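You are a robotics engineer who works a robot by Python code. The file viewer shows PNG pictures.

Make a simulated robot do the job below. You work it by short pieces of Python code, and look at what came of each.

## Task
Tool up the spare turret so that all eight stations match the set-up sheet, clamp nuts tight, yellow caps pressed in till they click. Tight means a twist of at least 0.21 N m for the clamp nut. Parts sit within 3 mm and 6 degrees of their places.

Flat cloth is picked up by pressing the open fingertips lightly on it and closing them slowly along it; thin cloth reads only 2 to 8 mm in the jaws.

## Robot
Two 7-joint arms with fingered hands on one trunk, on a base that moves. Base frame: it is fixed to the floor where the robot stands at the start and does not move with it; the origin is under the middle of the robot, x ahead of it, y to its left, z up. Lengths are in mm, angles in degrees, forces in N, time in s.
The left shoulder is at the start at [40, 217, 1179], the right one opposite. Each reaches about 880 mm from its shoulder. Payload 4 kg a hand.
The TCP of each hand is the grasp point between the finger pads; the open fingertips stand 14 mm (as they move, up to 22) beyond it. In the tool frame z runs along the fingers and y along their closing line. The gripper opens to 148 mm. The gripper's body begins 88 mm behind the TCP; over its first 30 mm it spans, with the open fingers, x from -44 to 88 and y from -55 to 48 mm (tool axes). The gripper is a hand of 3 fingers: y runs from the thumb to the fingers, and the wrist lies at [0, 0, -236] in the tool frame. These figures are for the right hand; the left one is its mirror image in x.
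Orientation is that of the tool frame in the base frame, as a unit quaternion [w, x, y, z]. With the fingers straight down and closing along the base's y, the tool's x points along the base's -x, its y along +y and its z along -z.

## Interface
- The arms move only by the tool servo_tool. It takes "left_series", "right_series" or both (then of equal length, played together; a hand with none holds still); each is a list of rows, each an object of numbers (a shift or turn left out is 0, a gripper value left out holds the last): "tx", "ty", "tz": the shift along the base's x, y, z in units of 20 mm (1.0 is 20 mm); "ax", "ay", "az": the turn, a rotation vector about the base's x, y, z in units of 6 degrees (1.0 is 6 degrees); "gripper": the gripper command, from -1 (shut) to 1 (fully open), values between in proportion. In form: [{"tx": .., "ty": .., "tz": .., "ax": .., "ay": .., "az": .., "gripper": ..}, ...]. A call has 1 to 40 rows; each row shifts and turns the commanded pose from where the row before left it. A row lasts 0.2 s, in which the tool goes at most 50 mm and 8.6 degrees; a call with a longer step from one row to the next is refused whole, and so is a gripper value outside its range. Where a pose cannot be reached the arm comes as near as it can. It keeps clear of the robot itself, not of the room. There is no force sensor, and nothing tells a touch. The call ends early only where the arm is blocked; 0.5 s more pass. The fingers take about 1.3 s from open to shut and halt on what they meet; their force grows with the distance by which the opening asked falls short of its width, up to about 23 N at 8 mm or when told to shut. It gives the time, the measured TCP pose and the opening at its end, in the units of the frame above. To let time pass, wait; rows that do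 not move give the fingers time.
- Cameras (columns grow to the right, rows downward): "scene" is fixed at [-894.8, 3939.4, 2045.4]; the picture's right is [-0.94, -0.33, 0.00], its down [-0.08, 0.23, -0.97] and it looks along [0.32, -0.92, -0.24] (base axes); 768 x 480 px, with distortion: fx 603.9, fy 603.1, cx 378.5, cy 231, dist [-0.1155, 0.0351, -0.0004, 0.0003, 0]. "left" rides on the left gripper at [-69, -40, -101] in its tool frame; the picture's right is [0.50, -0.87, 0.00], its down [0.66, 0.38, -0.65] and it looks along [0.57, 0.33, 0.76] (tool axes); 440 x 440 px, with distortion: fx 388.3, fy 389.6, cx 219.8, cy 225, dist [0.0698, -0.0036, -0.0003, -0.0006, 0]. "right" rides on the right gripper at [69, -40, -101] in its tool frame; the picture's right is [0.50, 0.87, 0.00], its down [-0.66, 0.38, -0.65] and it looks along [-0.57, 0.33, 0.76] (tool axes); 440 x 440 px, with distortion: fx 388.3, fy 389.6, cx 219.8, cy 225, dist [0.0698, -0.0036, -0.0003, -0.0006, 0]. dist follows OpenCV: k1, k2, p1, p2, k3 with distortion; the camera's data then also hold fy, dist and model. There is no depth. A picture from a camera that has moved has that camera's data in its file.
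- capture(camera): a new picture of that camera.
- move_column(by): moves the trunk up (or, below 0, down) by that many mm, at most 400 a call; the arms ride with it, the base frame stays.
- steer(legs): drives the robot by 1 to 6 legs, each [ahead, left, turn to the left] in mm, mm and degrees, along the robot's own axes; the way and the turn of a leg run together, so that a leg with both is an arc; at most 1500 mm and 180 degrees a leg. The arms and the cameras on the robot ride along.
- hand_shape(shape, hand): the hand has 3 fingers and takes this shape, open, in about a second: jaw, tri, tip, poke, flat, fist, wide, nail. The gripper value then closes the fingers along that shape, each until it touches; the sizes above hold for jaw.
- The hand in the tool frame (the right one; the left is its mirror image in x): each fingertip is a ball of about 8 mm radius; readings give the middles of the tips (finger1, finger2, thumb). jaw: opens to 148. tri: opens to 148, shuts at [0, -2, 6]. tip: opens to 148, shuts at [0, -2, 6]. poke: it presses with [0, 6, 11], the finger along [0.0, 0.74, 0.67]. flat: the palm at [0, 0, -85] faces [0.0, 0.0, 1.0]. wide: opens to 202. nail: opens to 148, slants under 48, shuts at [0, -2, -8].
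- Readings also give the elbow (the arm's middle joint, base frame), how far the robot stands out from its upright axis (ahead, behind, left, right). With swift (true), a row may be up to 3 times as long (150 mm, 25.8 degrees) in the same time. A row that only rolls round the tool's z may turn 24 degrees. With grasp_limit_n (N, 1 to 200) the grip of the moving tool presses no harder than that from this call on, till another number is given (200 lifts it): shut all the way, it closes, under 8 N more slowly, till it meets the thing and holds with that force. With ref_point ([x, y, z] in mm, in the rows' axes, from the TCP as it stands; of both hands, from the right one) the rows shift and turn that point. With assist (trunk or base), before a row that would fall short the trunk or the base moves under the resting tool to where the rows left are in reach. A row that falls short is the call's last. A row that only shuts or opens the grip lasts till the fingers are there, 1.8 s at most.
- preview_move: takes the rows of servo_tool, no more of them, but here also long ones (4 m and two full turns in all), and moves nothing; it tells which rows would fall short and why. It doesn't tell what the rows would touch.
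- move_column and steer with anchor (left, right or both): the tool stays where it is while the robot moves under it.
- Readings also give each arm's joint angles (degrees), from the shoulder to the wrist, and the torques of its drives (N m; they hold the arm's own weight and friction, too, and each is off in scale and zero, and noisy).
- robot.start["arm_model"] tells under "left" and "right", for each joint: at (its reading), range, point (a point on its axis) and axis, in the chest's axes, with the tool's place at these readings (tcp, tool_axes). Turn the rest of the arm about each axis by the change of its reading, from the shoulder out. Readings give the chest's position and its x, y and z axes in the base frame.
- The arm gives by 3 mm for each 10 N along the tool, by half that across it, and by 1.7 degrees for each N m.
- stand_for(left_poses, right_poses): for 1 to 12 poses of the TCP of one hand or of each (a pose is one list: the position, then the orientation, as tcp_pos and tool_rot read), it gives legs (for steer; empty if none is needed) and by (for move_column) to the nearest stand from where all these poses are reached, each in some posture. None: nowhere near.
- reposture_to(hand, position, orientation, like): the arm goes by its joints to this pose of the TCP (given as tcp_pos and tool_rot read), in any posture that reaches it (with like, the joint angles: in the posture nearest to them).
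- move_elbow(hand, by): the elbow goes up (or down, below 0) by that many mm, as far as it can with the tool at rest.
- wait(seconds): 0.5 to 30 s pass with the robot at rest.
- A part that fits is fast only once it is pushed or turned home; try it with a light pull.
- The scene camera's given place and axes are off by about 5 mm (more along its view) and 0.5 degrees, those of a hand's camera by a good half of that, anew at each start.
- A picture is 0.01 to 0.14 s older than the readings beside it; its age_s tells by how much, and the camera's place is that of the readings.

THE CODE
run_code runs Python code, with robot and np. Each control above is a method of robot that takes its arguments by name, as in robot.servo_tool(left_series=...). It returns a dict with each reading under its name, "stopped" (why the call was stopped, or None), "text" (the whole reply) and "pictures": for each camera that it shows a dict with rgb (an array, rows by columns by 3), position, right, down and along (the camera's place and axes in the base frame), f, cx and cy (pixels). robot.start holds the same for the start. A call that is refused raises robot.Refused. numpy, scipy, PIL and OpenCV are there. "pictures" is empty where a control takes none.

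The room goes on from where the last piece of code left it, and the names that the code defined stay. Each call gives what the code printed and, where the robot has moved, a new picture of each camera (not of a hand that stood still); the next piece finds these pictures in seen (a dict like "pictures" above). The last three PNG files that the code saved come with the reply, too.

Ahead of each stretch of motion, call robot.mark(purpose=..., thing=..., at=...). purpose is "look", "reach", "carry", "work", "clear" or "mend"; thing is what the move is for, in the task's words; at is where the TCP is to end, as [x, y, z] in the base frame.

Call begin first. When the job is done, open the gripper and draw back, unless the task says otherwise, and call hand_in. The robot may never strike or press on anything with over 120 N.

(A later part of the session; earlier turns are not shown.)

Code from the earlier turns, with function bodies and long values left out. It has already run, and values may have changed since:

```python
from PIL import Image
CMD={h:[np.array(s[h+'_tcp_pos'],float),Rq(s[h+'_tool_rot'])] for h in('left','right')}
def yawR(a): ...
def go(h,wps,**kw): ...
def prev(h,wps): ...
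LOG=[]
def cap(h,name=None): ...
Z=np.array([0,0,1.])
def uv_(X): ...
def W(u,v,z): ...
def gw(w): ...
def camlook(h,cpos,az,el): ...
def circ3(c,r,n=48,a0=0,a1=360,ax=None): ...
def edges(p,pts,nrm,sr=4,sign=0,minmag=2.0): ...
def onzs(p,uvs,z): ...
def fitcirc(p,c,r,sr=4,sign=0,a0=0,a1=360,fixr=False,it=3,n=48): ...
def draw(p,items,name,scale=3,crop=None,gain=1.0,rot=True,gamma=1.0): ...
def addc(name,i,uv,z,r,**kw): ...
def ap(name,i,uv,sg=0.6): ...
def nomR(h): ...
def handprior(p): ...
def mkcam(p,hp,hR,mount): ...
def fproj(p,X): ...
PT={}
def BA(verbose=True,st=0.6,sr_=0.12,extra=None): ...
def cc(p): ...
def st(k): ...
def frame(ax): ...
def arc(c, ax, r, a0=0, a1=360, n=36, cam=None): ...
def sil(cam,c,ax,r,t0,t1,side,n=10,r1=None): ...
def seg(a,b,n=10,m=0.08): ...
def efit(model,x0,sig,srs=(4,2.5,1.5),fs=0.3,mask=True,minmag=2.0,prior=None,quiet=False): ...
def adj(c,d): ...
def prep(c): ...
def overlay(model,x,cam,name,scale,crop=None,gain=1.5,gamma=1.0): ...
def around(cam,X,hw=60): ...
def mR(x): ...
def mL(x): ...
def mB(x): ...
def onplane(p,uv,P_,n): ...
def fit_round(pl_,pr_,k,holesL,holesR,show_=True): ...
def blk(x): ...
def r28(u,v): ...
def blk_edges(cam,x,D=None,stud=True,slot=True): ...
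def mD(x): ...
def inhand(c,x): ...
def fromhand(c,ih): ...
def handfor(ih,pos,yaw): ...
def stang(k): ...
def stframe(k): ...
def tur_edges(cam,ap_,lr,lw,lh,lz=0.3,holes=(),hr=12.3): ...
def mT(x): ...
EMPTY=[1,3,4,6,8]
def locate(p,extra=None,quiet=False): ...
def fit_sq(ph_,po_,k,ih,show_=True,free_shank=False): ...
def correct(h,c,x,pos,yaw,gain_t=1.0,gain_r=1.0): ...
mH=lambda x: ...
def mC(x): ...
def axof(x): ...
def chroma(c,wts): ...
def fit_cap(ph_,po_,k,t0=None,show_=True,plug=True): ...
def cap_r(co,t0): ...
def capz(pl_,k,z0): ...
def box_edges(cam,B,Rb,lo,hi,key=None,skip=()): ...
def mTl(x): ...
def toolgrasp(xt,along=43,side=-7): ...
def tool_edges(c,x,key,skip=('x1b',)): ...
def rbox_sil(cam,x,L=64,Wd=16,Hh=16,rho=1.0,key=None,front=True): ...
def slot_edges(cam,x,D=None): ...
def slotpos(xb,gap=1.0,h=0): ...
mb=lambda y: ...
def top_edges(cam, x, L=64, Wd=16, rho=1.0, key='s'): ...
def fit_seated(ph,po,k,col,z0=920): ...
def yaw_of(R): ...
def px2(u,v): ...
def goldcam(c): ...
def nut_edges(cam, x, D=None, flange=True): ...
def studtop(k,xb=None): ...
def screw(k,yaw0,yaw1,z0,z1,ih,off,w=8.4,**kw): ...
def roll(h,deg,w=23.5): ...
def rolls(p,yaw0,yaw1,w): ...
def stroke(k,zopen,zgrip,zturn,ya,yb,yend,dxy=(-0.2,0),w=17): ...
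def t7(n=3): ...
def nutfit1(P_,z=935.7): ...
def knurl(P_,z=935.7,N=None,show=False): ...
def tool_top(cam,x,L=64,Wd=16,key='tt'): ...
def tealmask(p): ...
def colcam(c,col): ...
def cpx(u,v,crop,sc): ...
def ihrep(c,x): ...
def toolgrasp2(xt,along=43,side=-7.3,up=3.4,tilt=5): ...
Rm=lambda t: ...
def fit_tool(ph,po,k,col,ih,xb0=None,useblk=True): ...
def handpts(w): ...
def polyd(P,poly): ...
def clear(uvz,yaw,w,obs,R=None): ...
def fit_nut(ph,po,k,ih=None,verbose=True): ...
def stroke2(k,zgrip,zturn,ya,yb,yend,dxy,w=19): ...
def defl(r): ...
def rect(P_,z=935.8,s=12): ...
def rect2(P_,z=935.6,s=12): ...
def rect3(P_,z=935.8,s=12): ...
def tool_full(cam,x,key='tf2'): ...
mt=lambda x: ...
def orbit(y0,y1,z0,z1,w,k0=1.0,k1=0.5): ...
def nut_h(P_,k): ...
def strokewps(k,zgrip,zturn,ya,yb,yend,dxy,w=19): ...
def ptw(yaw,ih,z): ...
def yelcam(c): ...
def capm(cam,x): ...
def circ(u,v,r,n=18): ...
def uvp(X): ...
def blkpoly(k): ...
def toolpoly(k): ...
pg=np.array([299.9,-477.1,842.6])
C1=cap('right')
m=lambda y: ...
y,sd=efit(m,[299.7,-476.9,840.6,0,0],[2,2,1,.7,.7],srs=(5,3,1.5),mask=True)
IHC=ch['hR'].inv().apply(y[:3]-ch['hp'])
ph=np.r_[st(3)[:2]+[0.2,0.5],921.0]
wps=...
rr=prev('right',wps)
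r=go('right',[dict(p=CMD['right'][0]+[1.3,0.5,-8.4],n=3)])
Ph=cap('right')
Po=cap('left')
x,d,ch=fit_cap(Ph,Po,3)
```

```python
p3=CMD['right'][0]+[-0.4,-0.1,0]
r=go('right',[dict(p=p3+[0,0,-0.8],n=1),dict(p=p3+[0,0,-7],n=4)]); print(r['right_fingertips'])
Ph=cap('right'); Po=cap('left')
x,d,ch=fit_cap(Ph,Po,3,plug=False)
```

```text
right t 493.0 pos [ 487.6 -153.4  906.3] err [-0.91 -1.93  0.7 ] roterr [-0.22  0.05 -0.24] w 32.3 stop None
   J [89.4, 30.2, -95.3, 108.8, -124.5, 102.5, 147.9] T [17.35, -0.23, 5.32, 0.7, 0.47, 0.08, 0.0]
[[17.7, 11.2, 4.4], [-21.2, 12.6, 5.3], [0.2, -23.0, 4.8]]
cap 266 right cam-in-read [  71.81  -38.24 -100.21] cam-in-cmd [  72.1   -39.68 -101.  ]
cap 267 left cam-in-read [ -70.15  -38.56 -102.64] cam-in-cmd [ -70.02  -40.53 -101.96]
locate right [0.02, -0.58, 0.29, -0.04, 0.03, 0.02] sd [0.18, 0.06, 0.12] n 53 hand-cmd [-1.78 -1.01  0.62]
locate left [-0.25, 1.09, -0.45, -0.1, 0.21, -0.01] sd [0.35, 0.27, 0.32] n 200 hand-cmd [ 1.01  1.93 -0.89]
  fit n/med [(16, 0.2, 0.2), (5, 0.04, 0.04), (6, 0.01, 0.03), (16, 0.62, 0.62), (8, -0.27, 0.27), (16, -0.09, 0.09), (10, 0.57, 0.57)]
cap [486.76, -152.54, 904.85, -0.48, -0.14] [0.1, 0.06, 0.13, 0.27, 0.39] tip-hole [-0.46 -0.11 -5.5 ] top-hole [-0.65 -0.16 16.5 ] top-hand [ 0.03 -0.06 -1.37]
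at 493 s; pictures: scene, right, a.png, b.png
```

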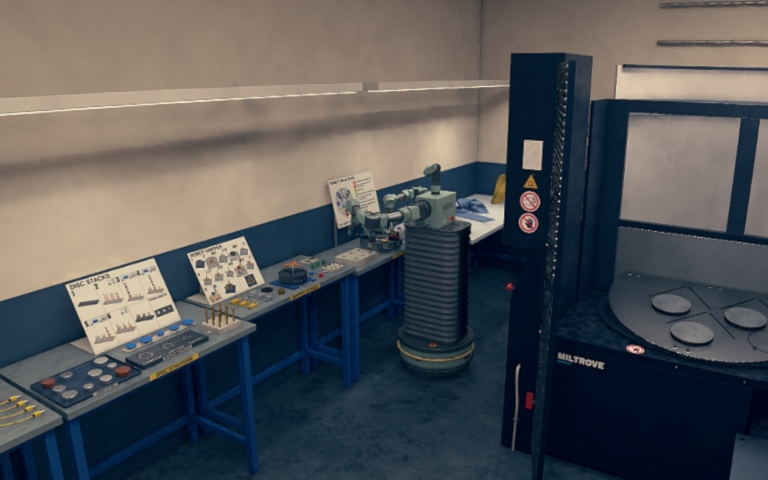

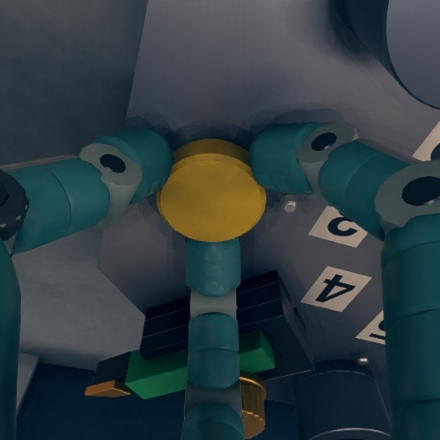

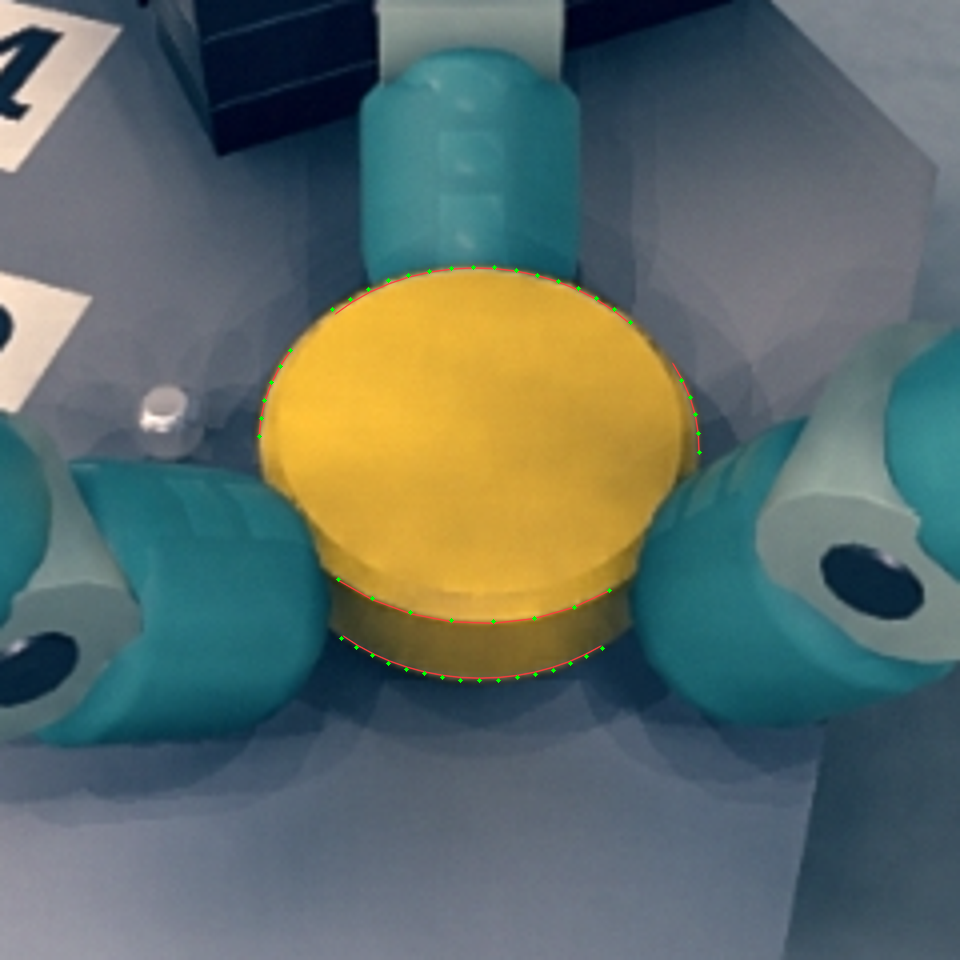

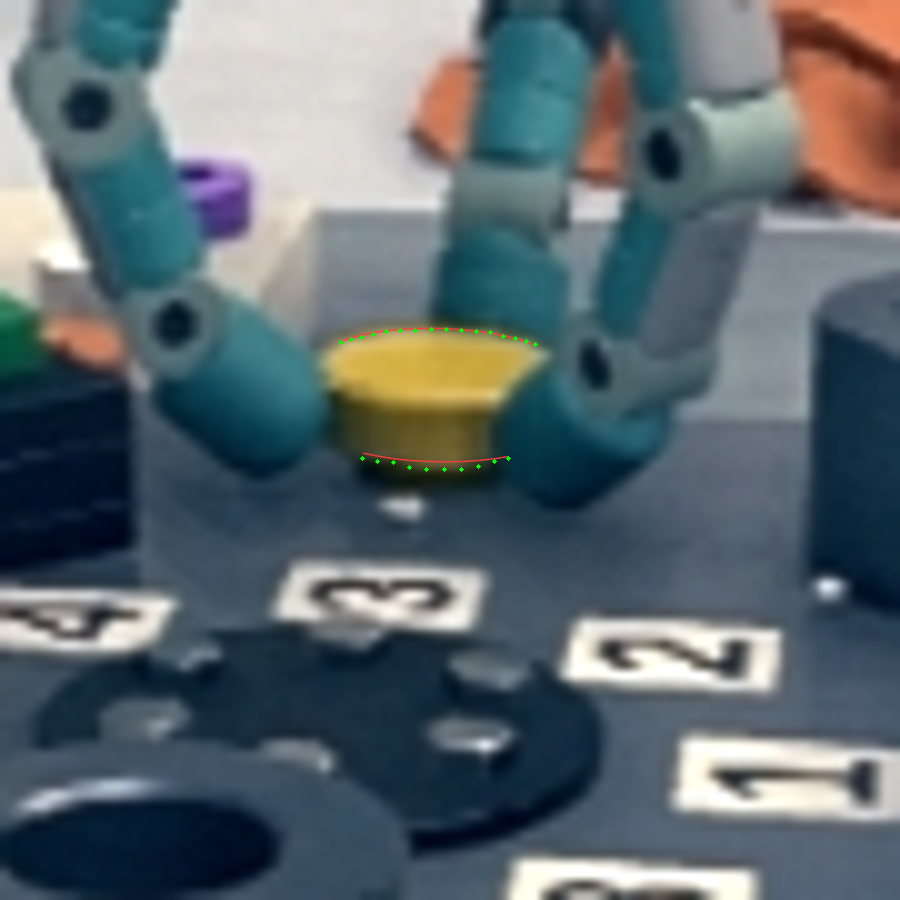

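```python
pc=np.r_[st(3)[:2]+[1.0,1.0],0]
robot.mark(purpose='work',thing='press the yellow cap in at station 3',at=np.r_[st(3)[:2],916].round(0).tolist())
r=go('right',[dict(p=CMD['right'][0]+[0,0,0.5],g=gw(42),n=1),dict(n=1),dict(p=pc+[0,0,917],n=2),dict(p=pc+[0,0,923],g=gw(20),n=1),dict(g=-1,n=1)],grasp_limit_n=200); print(r['right_fingertips'])
Ph=cap('right'); Po=cap('left')
print(capz(Ph,3,900.8)); co=locate(Po,quiet=True); print(cap_r(co,st(3)))
draw(Ph,[],'a.png',4,around(cc(Ph),st(3)+[0,0,15],110),1.5); draw(Po,[],'b.png',10,around(co,st(3)+[0,0,15],45),1.5)
```

```text
right t 496.7 pos [ 488.  -151.4  923.4] err [-0.41 -0.03  0.4 ] roterr [-0.2   0.16 -0.24] w 0.0 stop None
   J [91.2, 30.2, -94.6, 108.9, -123.1, 104.0, 147.1] T [18.51, -0.18, 6.05, -0.4, 0.13, -0.09, -0.05]
[[4.7, 3.7, 5.9], [-5.1, 2.9, 5.8], [-0.1, -4.4, 5.1]]
cap 268 right cam-in-read [  69.56  -40.81 -101.15] cam-in-cmd [  69.98  -40.27 -101.8 ]
cap 269 left cam-in-read [ -70.06  -38.62 -102.73] cam-in-cmd [ -70.1   -40.45 -102.09]
(np.float64(11.69), [0.04, -0.1], [14, 14], np.float64(923.4))
(np.float64(12.55297371797269), 23)
at 497 s; pictures: scene, right, a.png, b.png
```

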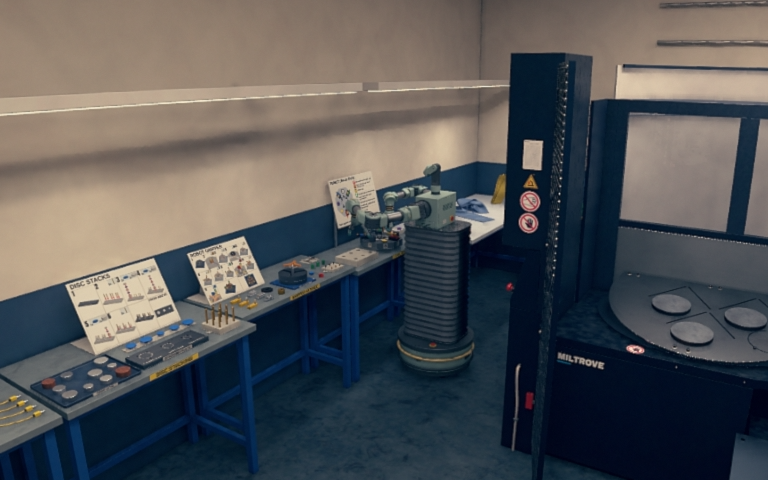

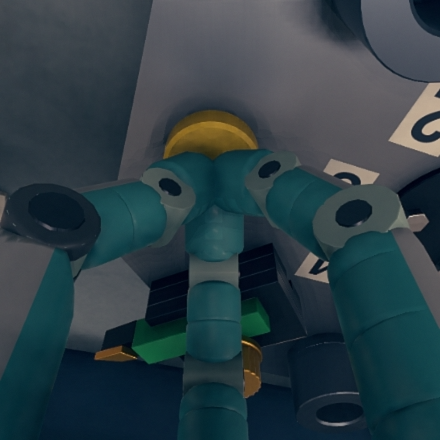

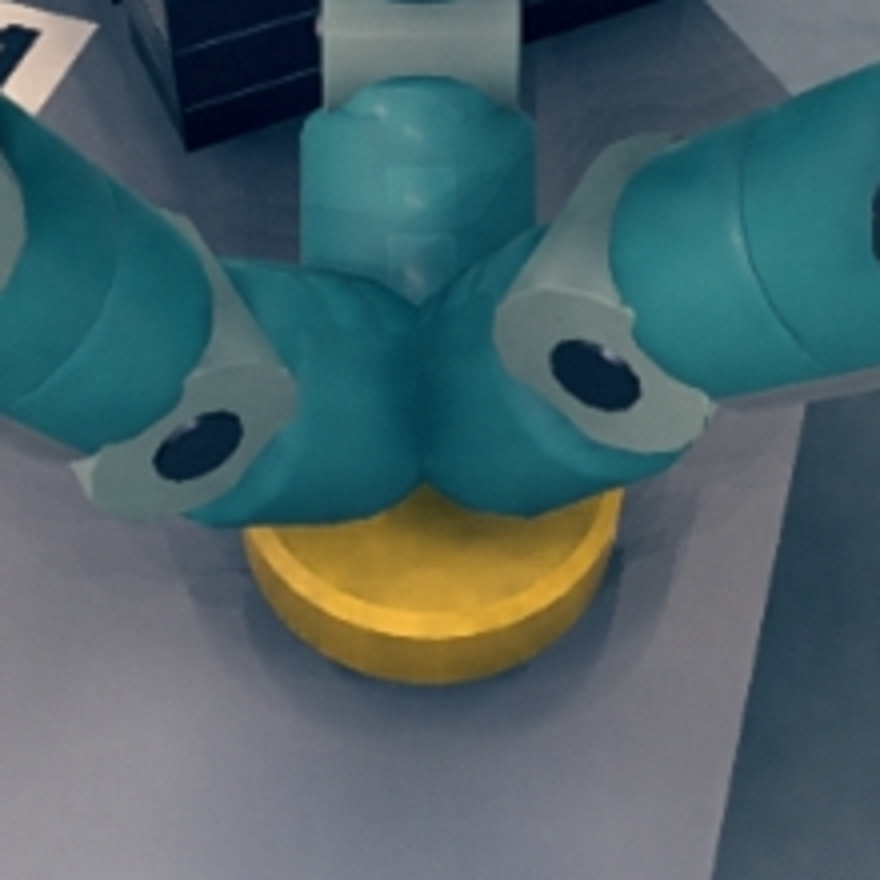

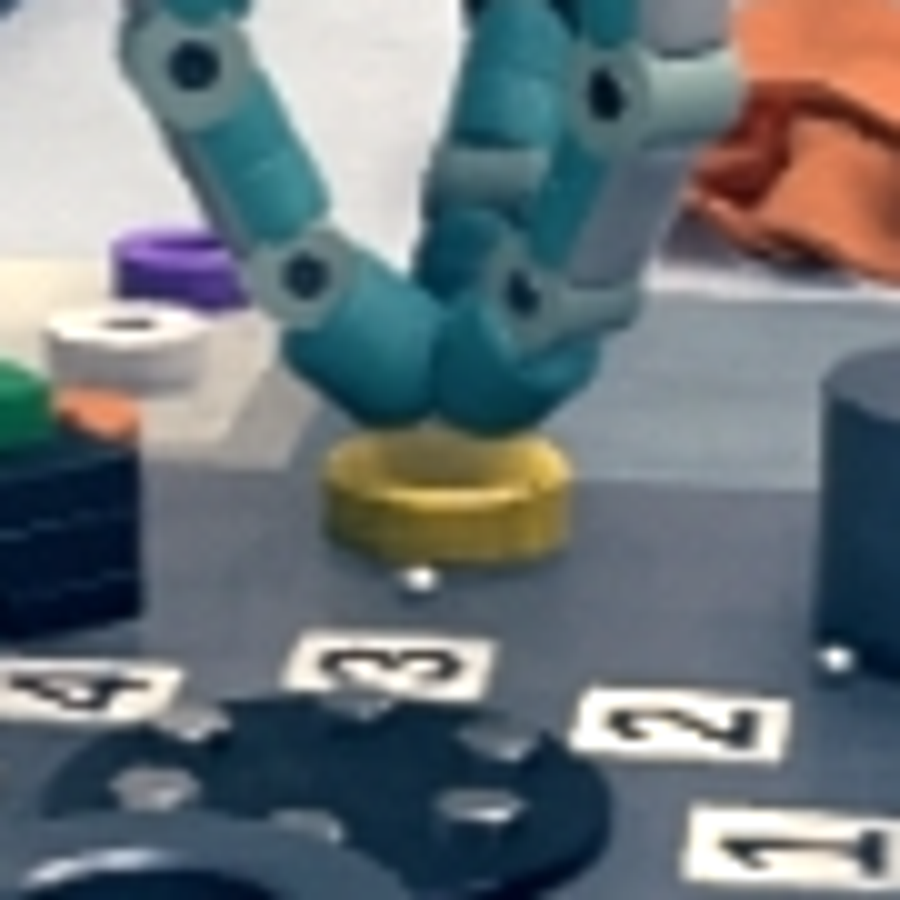

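```python
Pa,Pao=Ph,Po
r=go('right',[dict(p=pc+[0,0,918],n=1),dict(p=pc+[0,0,904.5],n=6),dict(n=1)]); print(r['right_fingertips'])
Pp=cap('right'); Po=cap('left')
print(capz(Pp,3,899.8)); co=locate(Po,quiet=True); print(cap_r(co,st(3)))
draw(Pp,[],'a.png',4,around(cc(Pp),st(3)+[0,0,15],110),1.5)
cr_=around(co,st(3)+[0,0,15],35)
Image.fromarray(np.hstack([draw(Pao,[],None,10,cr_,1.5),draw(Po,[],None,10,cr_,1.5)])).save('b.png')
```

```text
right t 498.4 pos [ 489.  -152.7  915.5] err [ 0.59 -1.33 11.  ] roterr [-0.21 -0.42 -0.24] w 0.0 stop None
   J [91.0, 30.1, -96.0, 108.6, -123.0, 101.8, 148.0] T [10.17, -1.87, 0.31, -0.63, 0.31, -0.51, 0.01]
[[4.8, 2.9, 5.4], [-6.0, 2.8, 5.0], [-0.1, -4.4, 5.1]]
cap 270 right cam-in-read [  71.15  -39.89 -100.58] cam-in-cmd [  71.07  -40.54 -111.  ]
cap 271 left cam-in-read [ -69.33  -39.17 -102.26] cam-in-cmd [ -70.21  -38.41 -101.75]
(np.float64(11.41), [0.05, -0.04], [14, 14], np.float64(914.6))
(np.float64(11.683589712809749), 16)
at 498 s; pictures: scene, right, a.png, b.png
```

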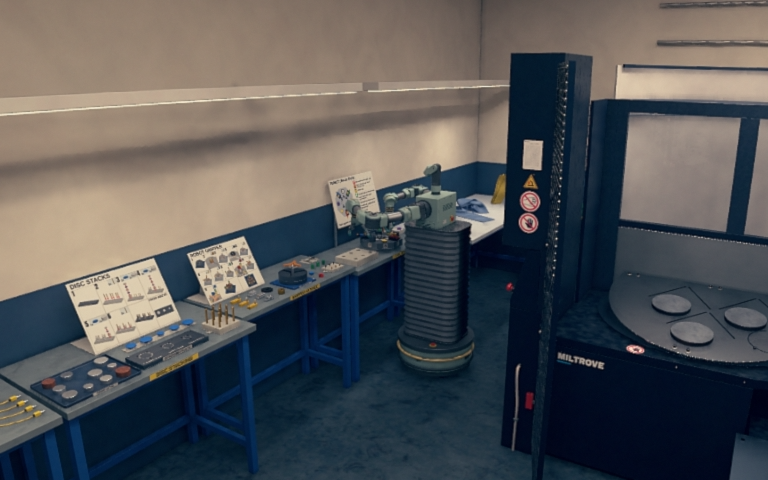

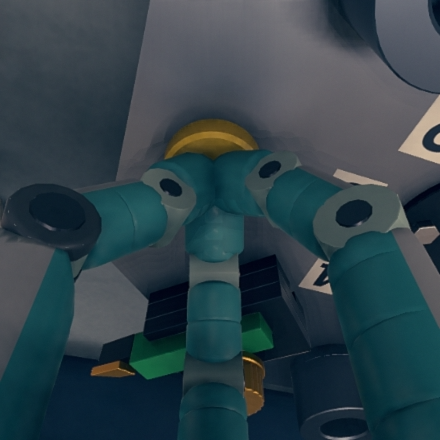

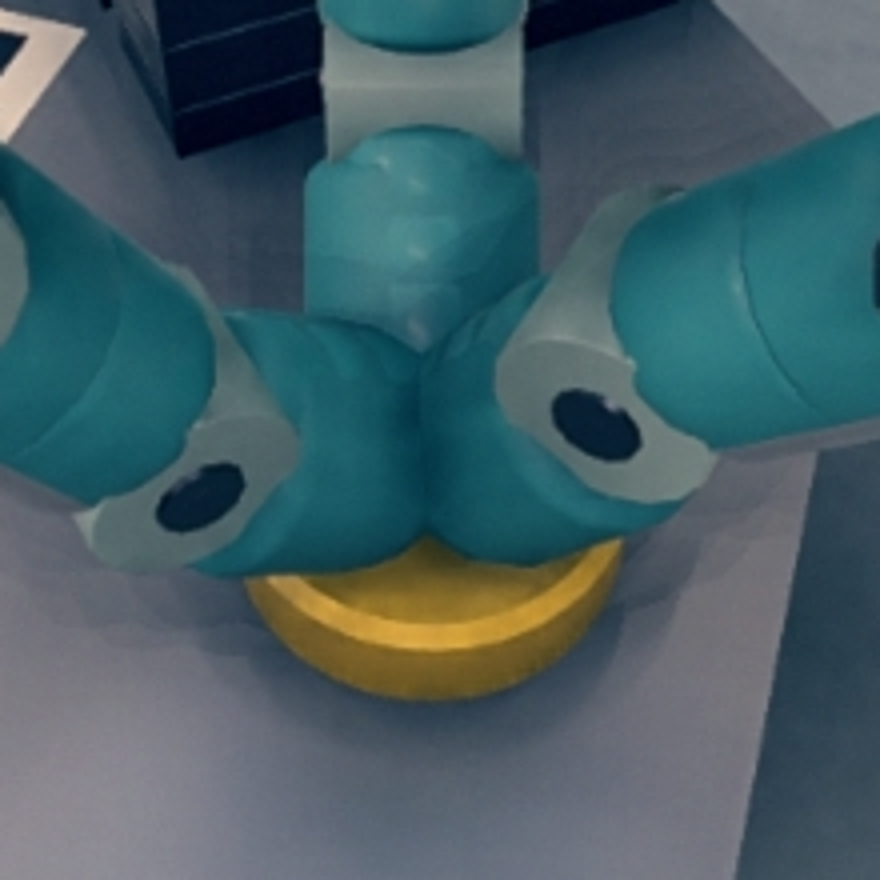

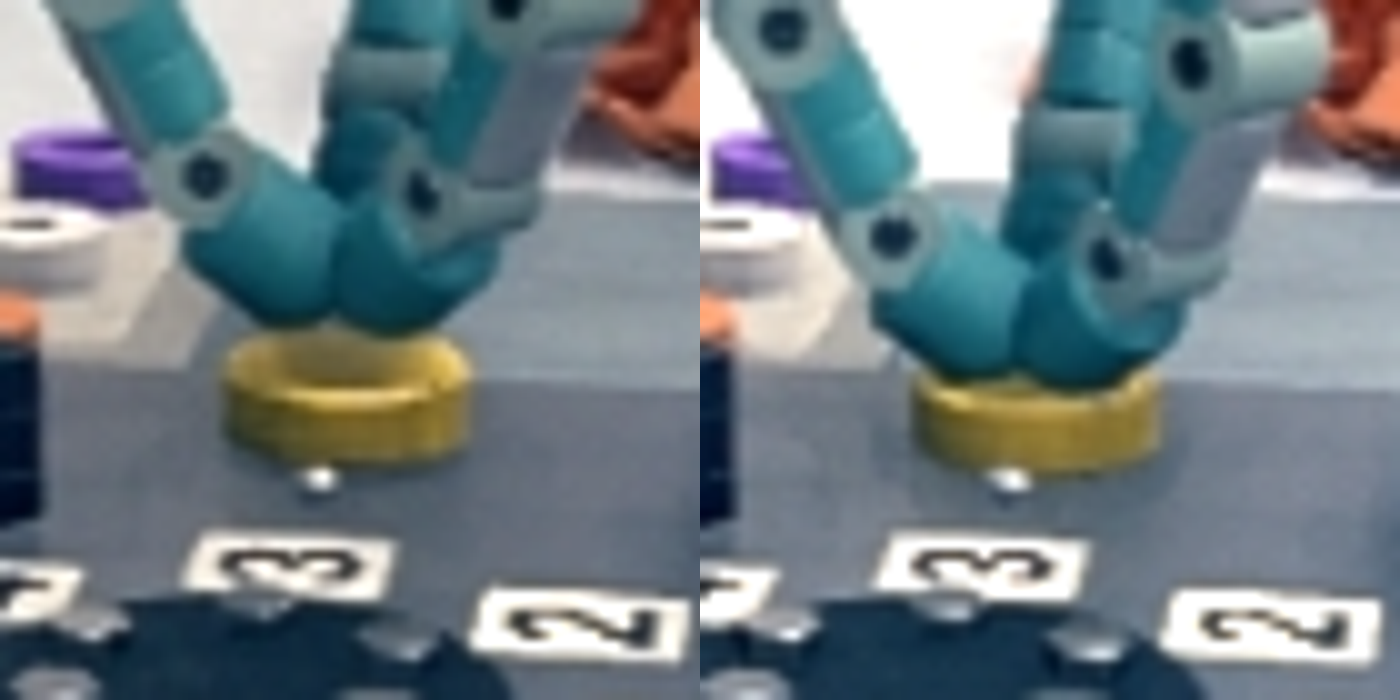

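```python
robot.mark(purpose='work',thing='light pull on the yellow cap at station 3',at=np.r_[st(3)[:2],909].round(0).tolist())
r=go('right',[dict(p=pc+[0,0,919],n=2),dict(g=gw(42),n=1),dict(p=pc+[0,0,904.9],n=3)])
r=go('right',[dict(g=-1,n=1)],grasp_limit_n=4); print(r['right_fingertips'])
Pq=cap('right'); Pqo=cap('left'); print(capz(Pq,3,899.8))
r=go('right',[dict(p=pc+[0,0,908.5],n=3)]); print(r['right_fingertips'])
Pr=cap('right'); Pro=cap('left'); print(capz(Pr,3,899.8))
co=locate(Pro,quiet=True); print(cap_r(co,st(3)),cap_r(locate(Pqo,quiet=True),st(3)))
cr_=around(co,st(3)+[0,0,15],35)
Image.fromarray(np.hstack([draw(Pqo,[],None,10,cr_,1.5),draw(Pro,[],None,10,cr_,1.5)])).save('b.png')
cr_=around(cc(Pq),st(3)+[0,0,10],90)
Image.fromarray(np.hstack([draw(Pq,[],None,4,cr_,1.5),draw(Pr,[],None,4,cr_,1.5)])).save('a.png')
```

```text
right t 500.7 pos [ 488.  -151.9  906.2] err [-0.41 -0.53  1.3 ] roterr [-0.31  0.18 -0.24] w 41.4 stop None
   J [90.2, 30.0, -96.4, 108.6, -123.5, 101.4, 148.3] T [17.93, -0.8, 6.08, -0.55, 0.05, -0.16, -0.02]
right t 501.7 pos [ 487.9 -152.1  906.2] err [-0.51 -0.73  1.3 ] roterr [-0.2   0.16 -0.24] w 29.7 stop None
   J [90.2, 30.0, -96.4, 108.6, -123.5, 101.4, 148.3] T [18.42, -0.39, 6.04, -0.42, 0.15, -0.29, -0.05]
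[[20.0, 12.0, 5.9], [-21.7, 12.4, 5.5], [0.0, -24.4, 6.3]]
cap 272 right cam-in-read [ 71.11 -40.29 -99.55] cam-in-cmd [  71.33  -40.43 -101.1 ]
cap 273 left cam-in-read [ -70.29  -39.69 -103.54] cam-in-cmd [ -70.92  -40.35 -103.22]
(np.float64(11.62), [0.05, -0.04], [13, 14], np.float64(905.7))
right t 502.9 pos [ 487.2 -152.4  911.8] err [-1.21 -1.03  3.3 ] roterr [-0.34  0.07 -0.24] w 28.8 stop None
   J [90.7, 30.0, -96.2, 108.6, -123.2, 101.7, 148.1] T [18.04, -1.46, 5.55, -0.59, 0.25, -0.21, -0.06]
[[16.5, 9.7, 4.8], [-19.0, 10.3, 4.7], [0.1, -21.7, 5.9]]
cap 274 right cam-in-read [ 68.96 -39.58 -98.66] cam-in-cmd [  69.93  -40.14 -102.1 ]
cap 275 left cam-in-read [ -70.29  -39.69 -103.54] cam-in-cmd [ -71.16  -40.12 -103.39]
(np.float64(11.47), [0.05, -0.06], [12, 14], np.float64(909.9))
(np.float64(11.051567406884033), 22) (np.float64(11.056584847499494), 26)
at 503 s; pictures: scene, right, b.png, a.png
```

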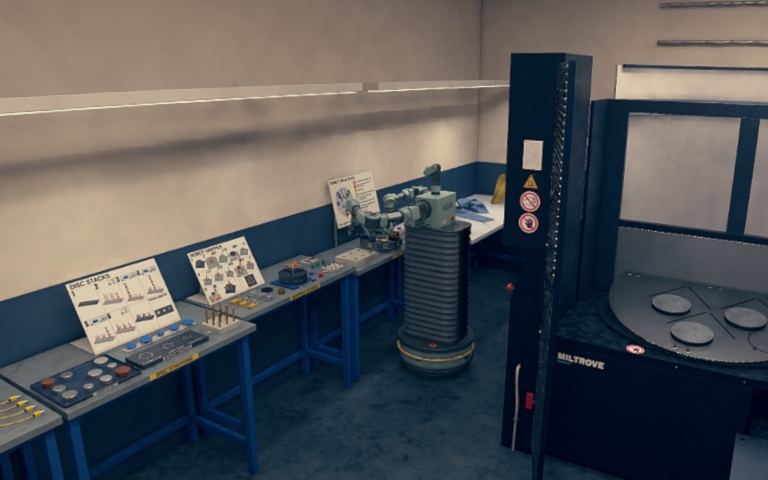

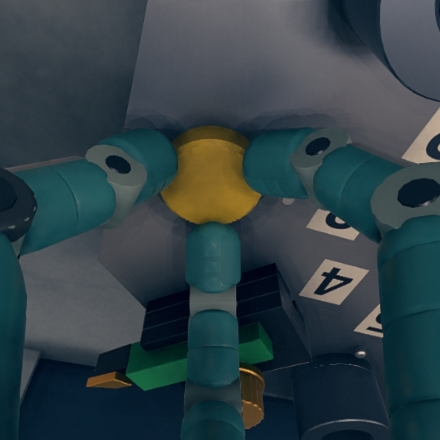

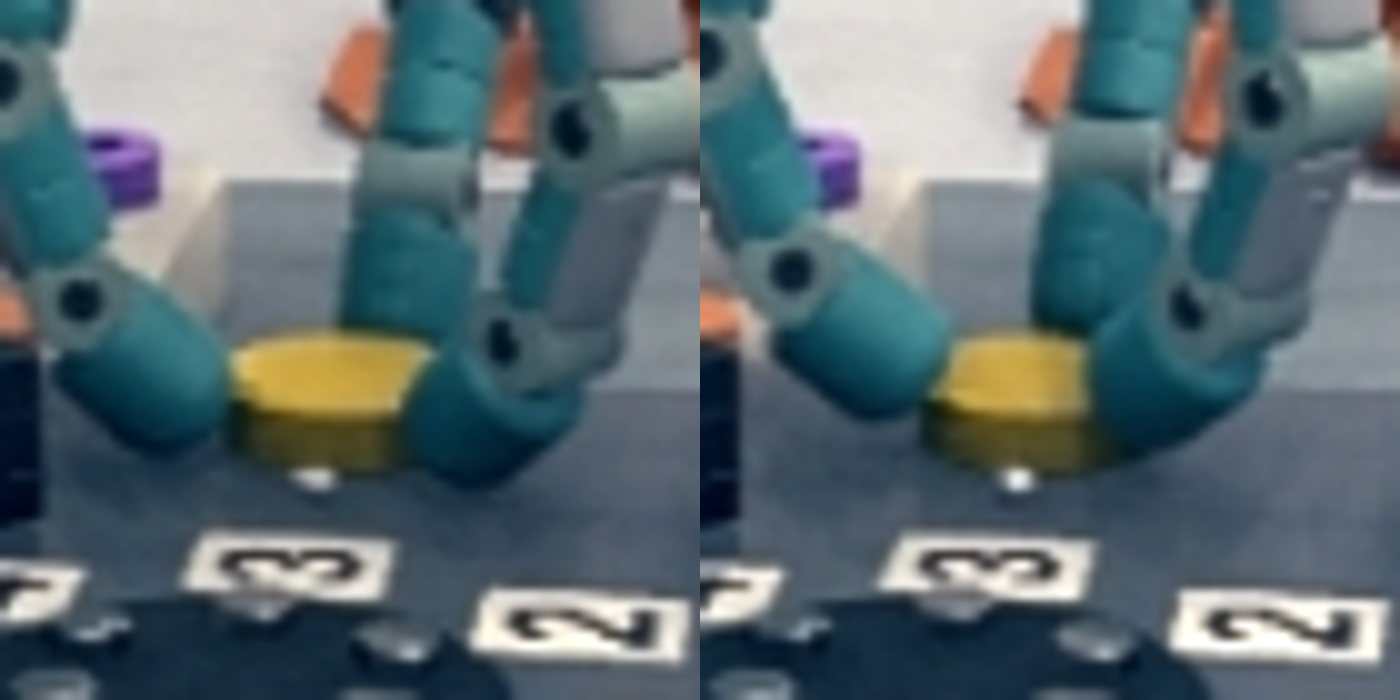

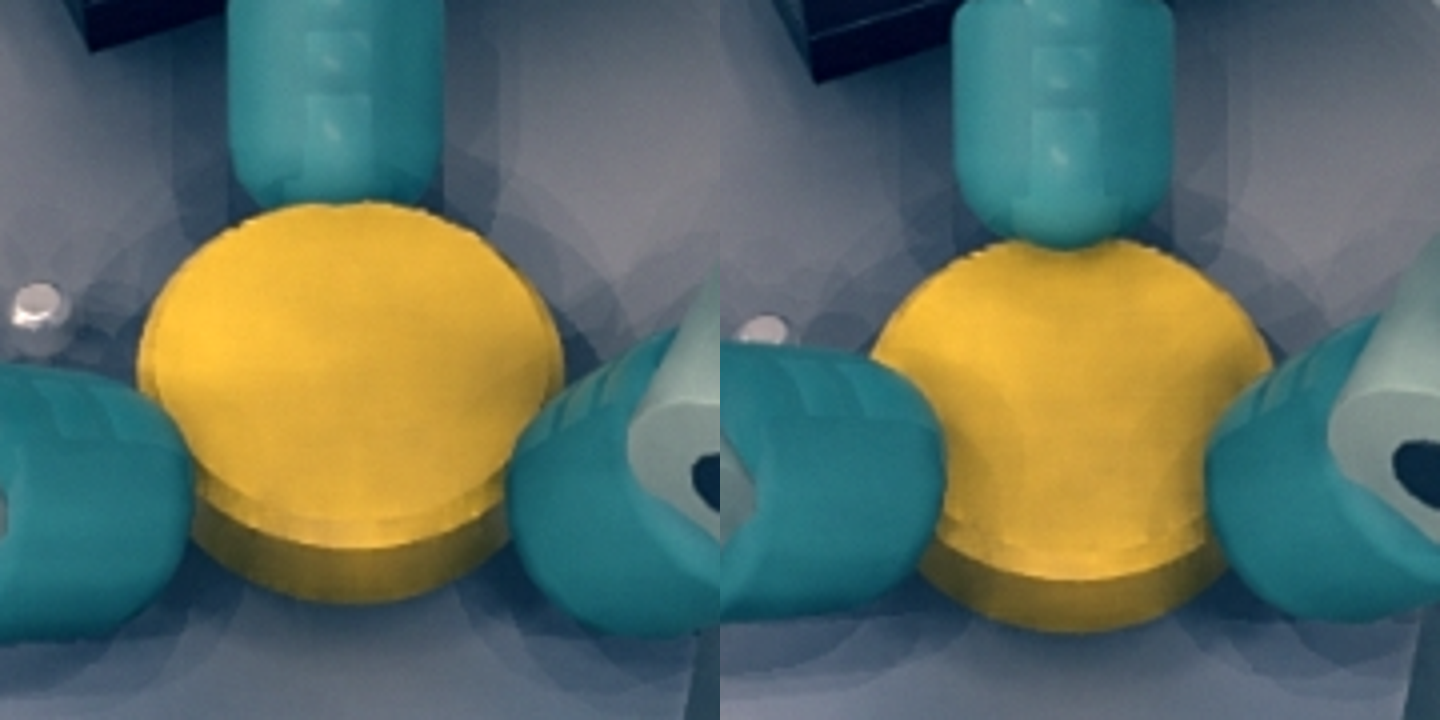

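```python
EMPTY.clear()
p0=CMD['right'][0]; so=PT['or'].copy(); hov=np.r_[so[:2]+[0.5,0.5],892]
wps=[dict(p=p0+[0,0,18],g=gw(44),v=18),dict(p=p0+[3,-14,44],v=30,R=yawR(-20)),dict(p=W(575,-160,935),R=yawR(17)),dict(p=hov+[-2,2,14],v=30),dict(p=hov,v=14)]
rr=prev('right',wps)
if 'every row is in reach' in rr['text']:
    robot.mark(purpose='reach',thing='orange sleeve',at=np.r_[so[:2],865].round(0).tolist())
    r=go('right',wps,grasp_limit_n=12)
    S0=cap('right'); draw(S0,[],'a.png',2.4,None,1.3)
```

```text
11 every row is in reach
right fingertips at the last pose, as now bent (base frame): [[521.0, -318.0, 888.0], [556.0, -306.0, 888.0], [547.0, -342.0, 887.0]]
right t 505.8 pos [ 542.2 -323.6  892.9] err [ 1.07 -1.57  0.9 ] roterr [-0.03  0.23 -0.2 ] w 45.1 stop None
   J [93.7, 41.1, -104.7, 87.2, -114.5, 93.2, 77.4] T [18.78, -1.42, 5.93, -1.11, 0.02, -0.11, 0.0]
cap 276 right cam-in-read [  70.51  -38.42 -100.44] cam-in-cmd [  69.68  -40.04 -101.6 ]
at 506 s; pictures: scene, right, a.png
```

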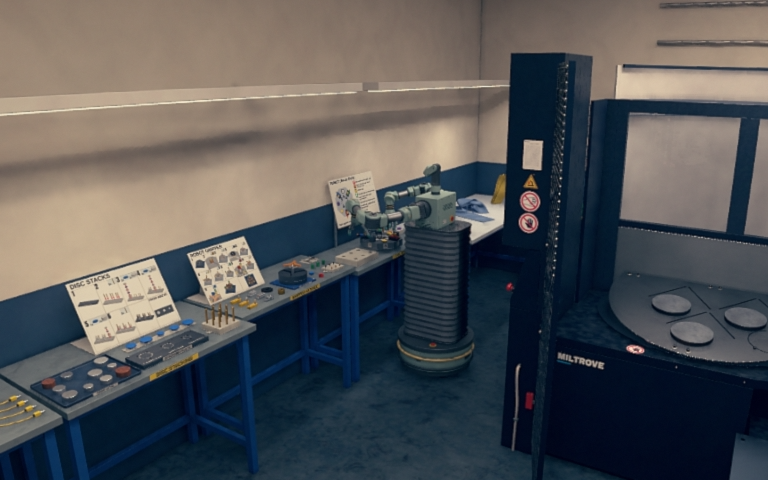

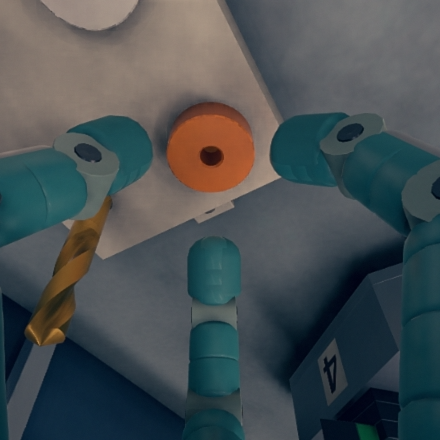

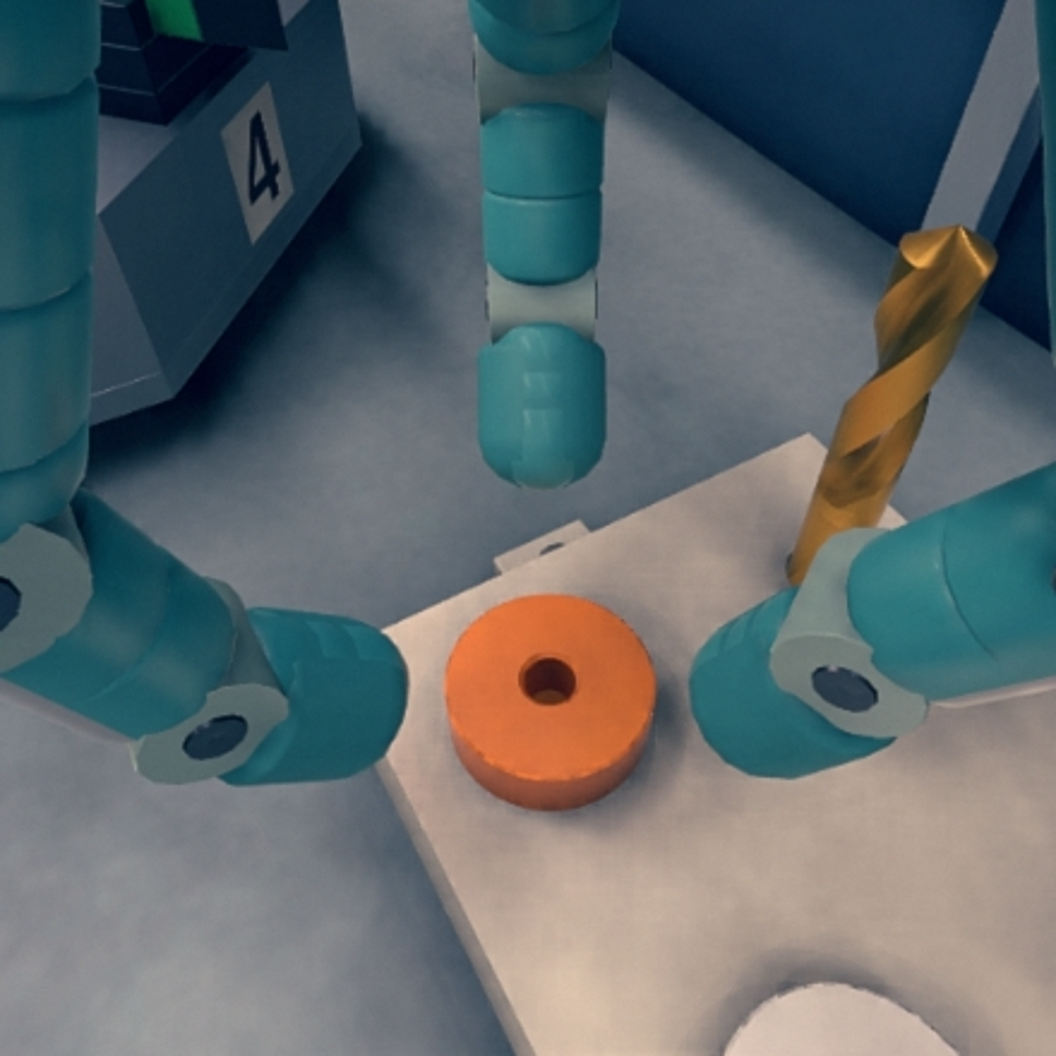

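```python
def slv_edges(cam,t,ax,R,H,rh,hole=True):
    out=[(cam,arc(t-ax*0.3,ax,R,80,280,30,cam=cam)),(cam,arc(t-ax*(H-0.2),ax,R,-50,50,16,cam=cam))]
    if hole: out.append((cam,arc(t,ax,rh,0,345,24,cam=cam)))
    return out
ch=prep(cc(S0))
m=lambda y: slv_edges(ch,y[:3],Z,y[3],y[4],y[5])+[(ch,arc(y[:3]-[0,0,.5],Z,y[3],-50,50,16,cam=ch))]
y=np.r_[PT['or'][:2],860.2,17,11.8,4.3]
for i in range(2): y,sd=efit(m,y,[4,4,.3,2,2,1],srs=(7,3,1.5),prior=np.r_[PT['or'][:2],860.2,17,11.8,4.3])
print(y,sd,y[:3]-ch['hp'],ch['hp']-CMD['right'][0])
overlay(m,y,ch,'a.png',7,around(ch,y[:3]-[0,0,5],65))
for i,p in enumerate(LOG):
    if i<276 and p['h']=='right':
        q=fproj(p,PT['or'])[0]; zc=(PT['or']-p['position'])@p['along']
        if zc>50 and (q>30).all() and (q<410).all() and zc<330 and not tealmask(prep(cc(p)))[int(q[1]),int(q[0])]: print(i,q.round(),round(zc),uv_(p['position']).round())
```

```text
fit n/med [(30, 0.06, 0.1), (16, 0.02, 0.04), (15, 0.04, 0.21), (13, -0.06, 0.16)]
  fit n/med [(30, 0.06, 0.1), (16, 0.02, 0.04), (15, 0.04, 0.21), (13, -0.06, 0.16)]
[ 541.96 -323.21  860.2    16.95   11.59    3.96] [0.13 0.13 0.3  0.05 0.18 0.07] [  0.81   0.   -32.29] [ 0.01 -1.18  0.49]
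187 [107. 248.] 189 [533. -64. 995.]
189 [ 69. 354.] 145 [534. -64. 939.]
at 506 s; pictures: a.png
```

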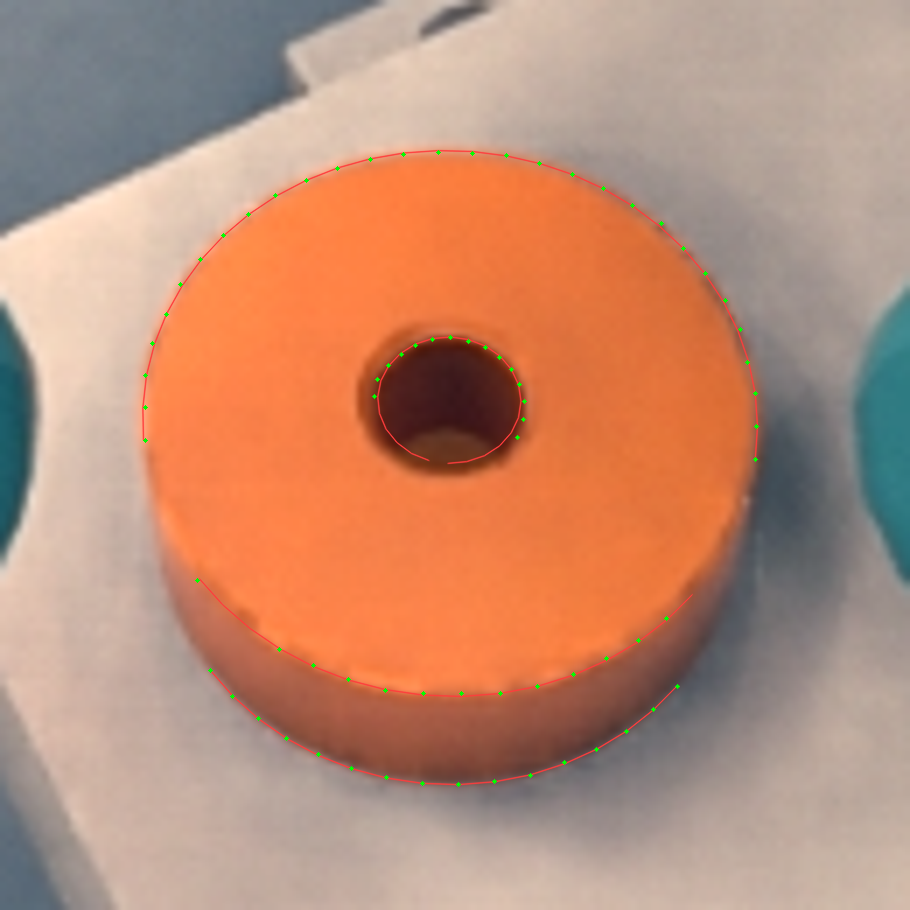

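```python
SL=dict(R=16.95,H=11.8); so=y[:3].copy()
pg=np.r_[so[:2]+[0.2,1.0],864.0]
r=go('right',[dict(p=pg+[0,0,8],v=12),dict(p=pg,v=4),dict(n=1)])
S1=cap('right')
def slvfit(P_,t0,rh,tilt=0.01,sz=.3,show=None):
    ch=prep(cc(P_)); m=lambda y: slv_edges(ch,y[:3],axof(y[3:5]),SL['R'],SL['H'],rh,hole=False)+[(ch,arc(y[:3]-0.5*axof(y[3:5]),axof(y[3:5]),SL['R'],-50,50,16,cam=ch))]
    y=np.r_[t0,0,0]
    for i in range(2): y,sd=efit(m,y,[3,3,sz,tilt,tilt],srs=(6,3,1.5),prior=np.r_[t0,0,0],quiet=True)
    ih=ch['hR'].inv().apply(y[:3]-ch['hp'])
    print('sleeve',y.round(2),sd.round(2),'top-hand',y[:3]-ch['hp'],'inhand',ih,'hand-cmd',ch['hp']-P_['cmd'][0],[int(d[0].sum()) for d in efit.data])
    if show: overlay(m,y,ch,show,4,around(ch,y[:3]-[0,0,5],110))
    return y,ih,ch
y1,ih,ch=slvfit(S1,so,4)
d=y1[:2]-ch['hp'][:2]
if np.linalg.norm(d)<1.3:
    r=go('right',[dict(g=-1,n=1)],grasp_limit_n=12); print(r['right_fingertips'])
    S2=cap('right'); y2,ih,ch=slvfit(S2,y1[:3],4,1.0,1.5,'a.png')
```

```text
right t 507.2 pos [ 541.7 -323.   866. ] err [-0.46 -0.79  2.  ] roterr [-0.03  0.23 -0.2 ] w 45.1 stop None
   J [90.4, 40.5, -104.6, 85.9, -115.4, 90.5, 78.4] T [19.06, 0.27, 5.83, -0.54, 0.03, -0.16, 0.0]
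cap 277 right cam-in-read [ 70.19 -39.46 -99.35] cam-in-cmd [  70.6   -39.89 -101.6 ]
sleeve [ 540.6  -322.91  860.58   -0.     -0.  ] [0.07 0.08 0.15 0.01 0.01] top-hand [-0.28  0.14 -4.43] inhand [0.2  0.21 4.43] hand-cmd [-1.28 -0.84  1.01] [27, 16, 13]
right t 508.7 pos [ 542.  -324.5  865.3] err [-0.16 -2.29  1.3 ] roterr [-0.03  0.23 -0.2 ] w 31.0 stop None
   J [90.4, 40.7, -104.6, 86.0, -115.4, 90.4, 78.4] T [19.4, -0.14, 5.86, -0.51, 0.04, -0.1, 0.0]
[[18.6, 11.1, 5.0], [-20.2, 12.1, 6.5], [0.0, -23.0, 5.6]]
cap 278 right cam-in-read [ 69.63 -37.96 -98.95] cam-in-cmd [  70.19  -39.91 -100.5 ]
sleeve [ 541.23 -323.46  859.78   -0.42   -0.13] [0.09 0.09 0.19 0.37 0.37] top-hand [-0.02  0.26 -4.36] inhand [-0.07  0.26  4.36] hand-cmd [-0.9  -1.52  0.14] [23, 14, 10]
at 509 s; pictures: scene, right, a.png
```

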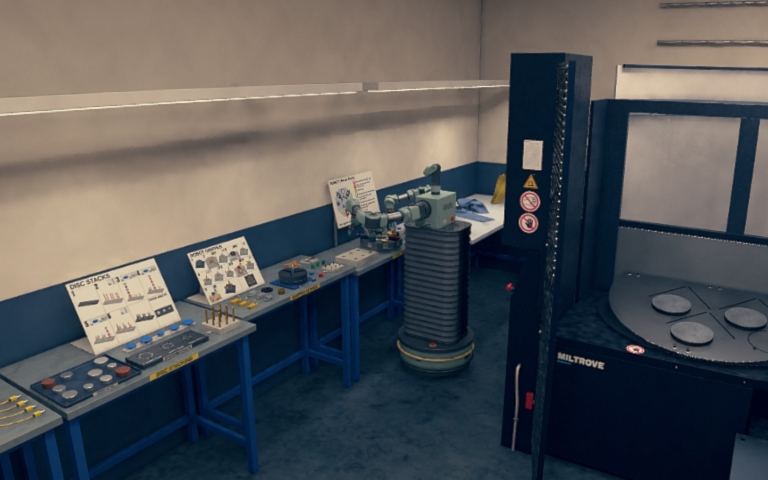

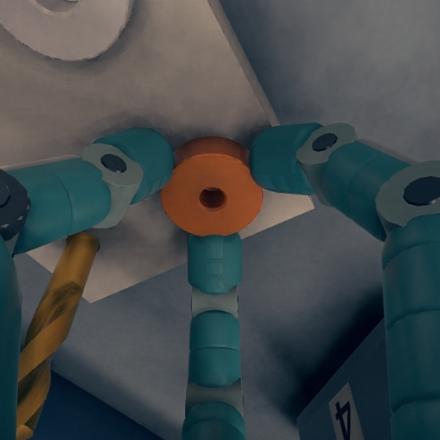

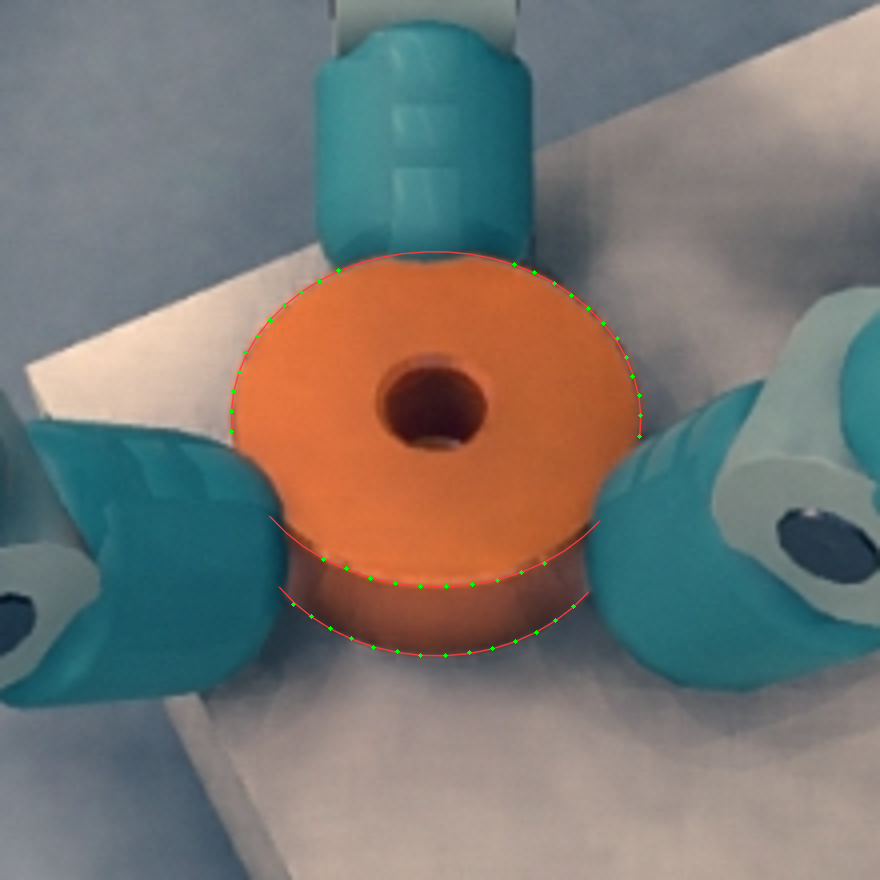

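```python
robot.mark(purpose='carry',thing='orange sleeve to station 2',at=np.r_[st(2)[:2],941].round(0).tolist())
pl=pg+[0.4,0.4,0]
r=go('right',[dict(p=pl+[0,0,6],n=2),dict(p=pl+[0,0,50],v=9)]); print(r['right_fingertips'])
S3=cap('right'); So=cap('left'); c_=cc(S3); y3,ih,ch=slvfit(S3,c_['hp']+c_['hR'].apply(ih),4,1.0,1.5,'a.png')
co=locate(So,quiet=True); draw(So,[],'b.png',10,around(co,y3[:3]-[0,0,15],45),1.5)
draw(S3,[],'c.png',2.4,None,1.3)
```

```text
right t 511.3 pos [ 541.5 -322.7  915.8] err [-1.06 -0.89  1.8 ] roterr [-0.05  0.34 -0.09] w 31.8 stop None
   J [96.1, 41.2, -104.4, 87.5, -113.9, 95.9, 76.3] T [20.52, -1.66, 6.42, -0.79, 0.1, -0.04, -0.03]
[[18.6, 11.1, 5.0], [-19.7, 11.4, 5.3], [0.5, -21.3, 5.0]]
cap 279 right cam-in-read [ 69.23 -39.35 -99.13] cam-in-cmd [  69.97  -39.88 -101.3 ]
cap 280 left cam-in-read [ -70.25  -39.66 -103.63] cam-in-cmd [ -70.61  -40.09 -103.08]
sleeve [ 541.45 -322.3   910.8     0.49   -0.32] [0.09 0.1  0.2  0.38 0.4 ] top-hand [ 0.14  0.28 -3.98] inhand [-0.24  0.23  3.98] hand-cmd [-1.24 -0.77  0.79] [23, 13, 9]
at 511 s; pictures: scene, right, a.png, b.png, c.png
```

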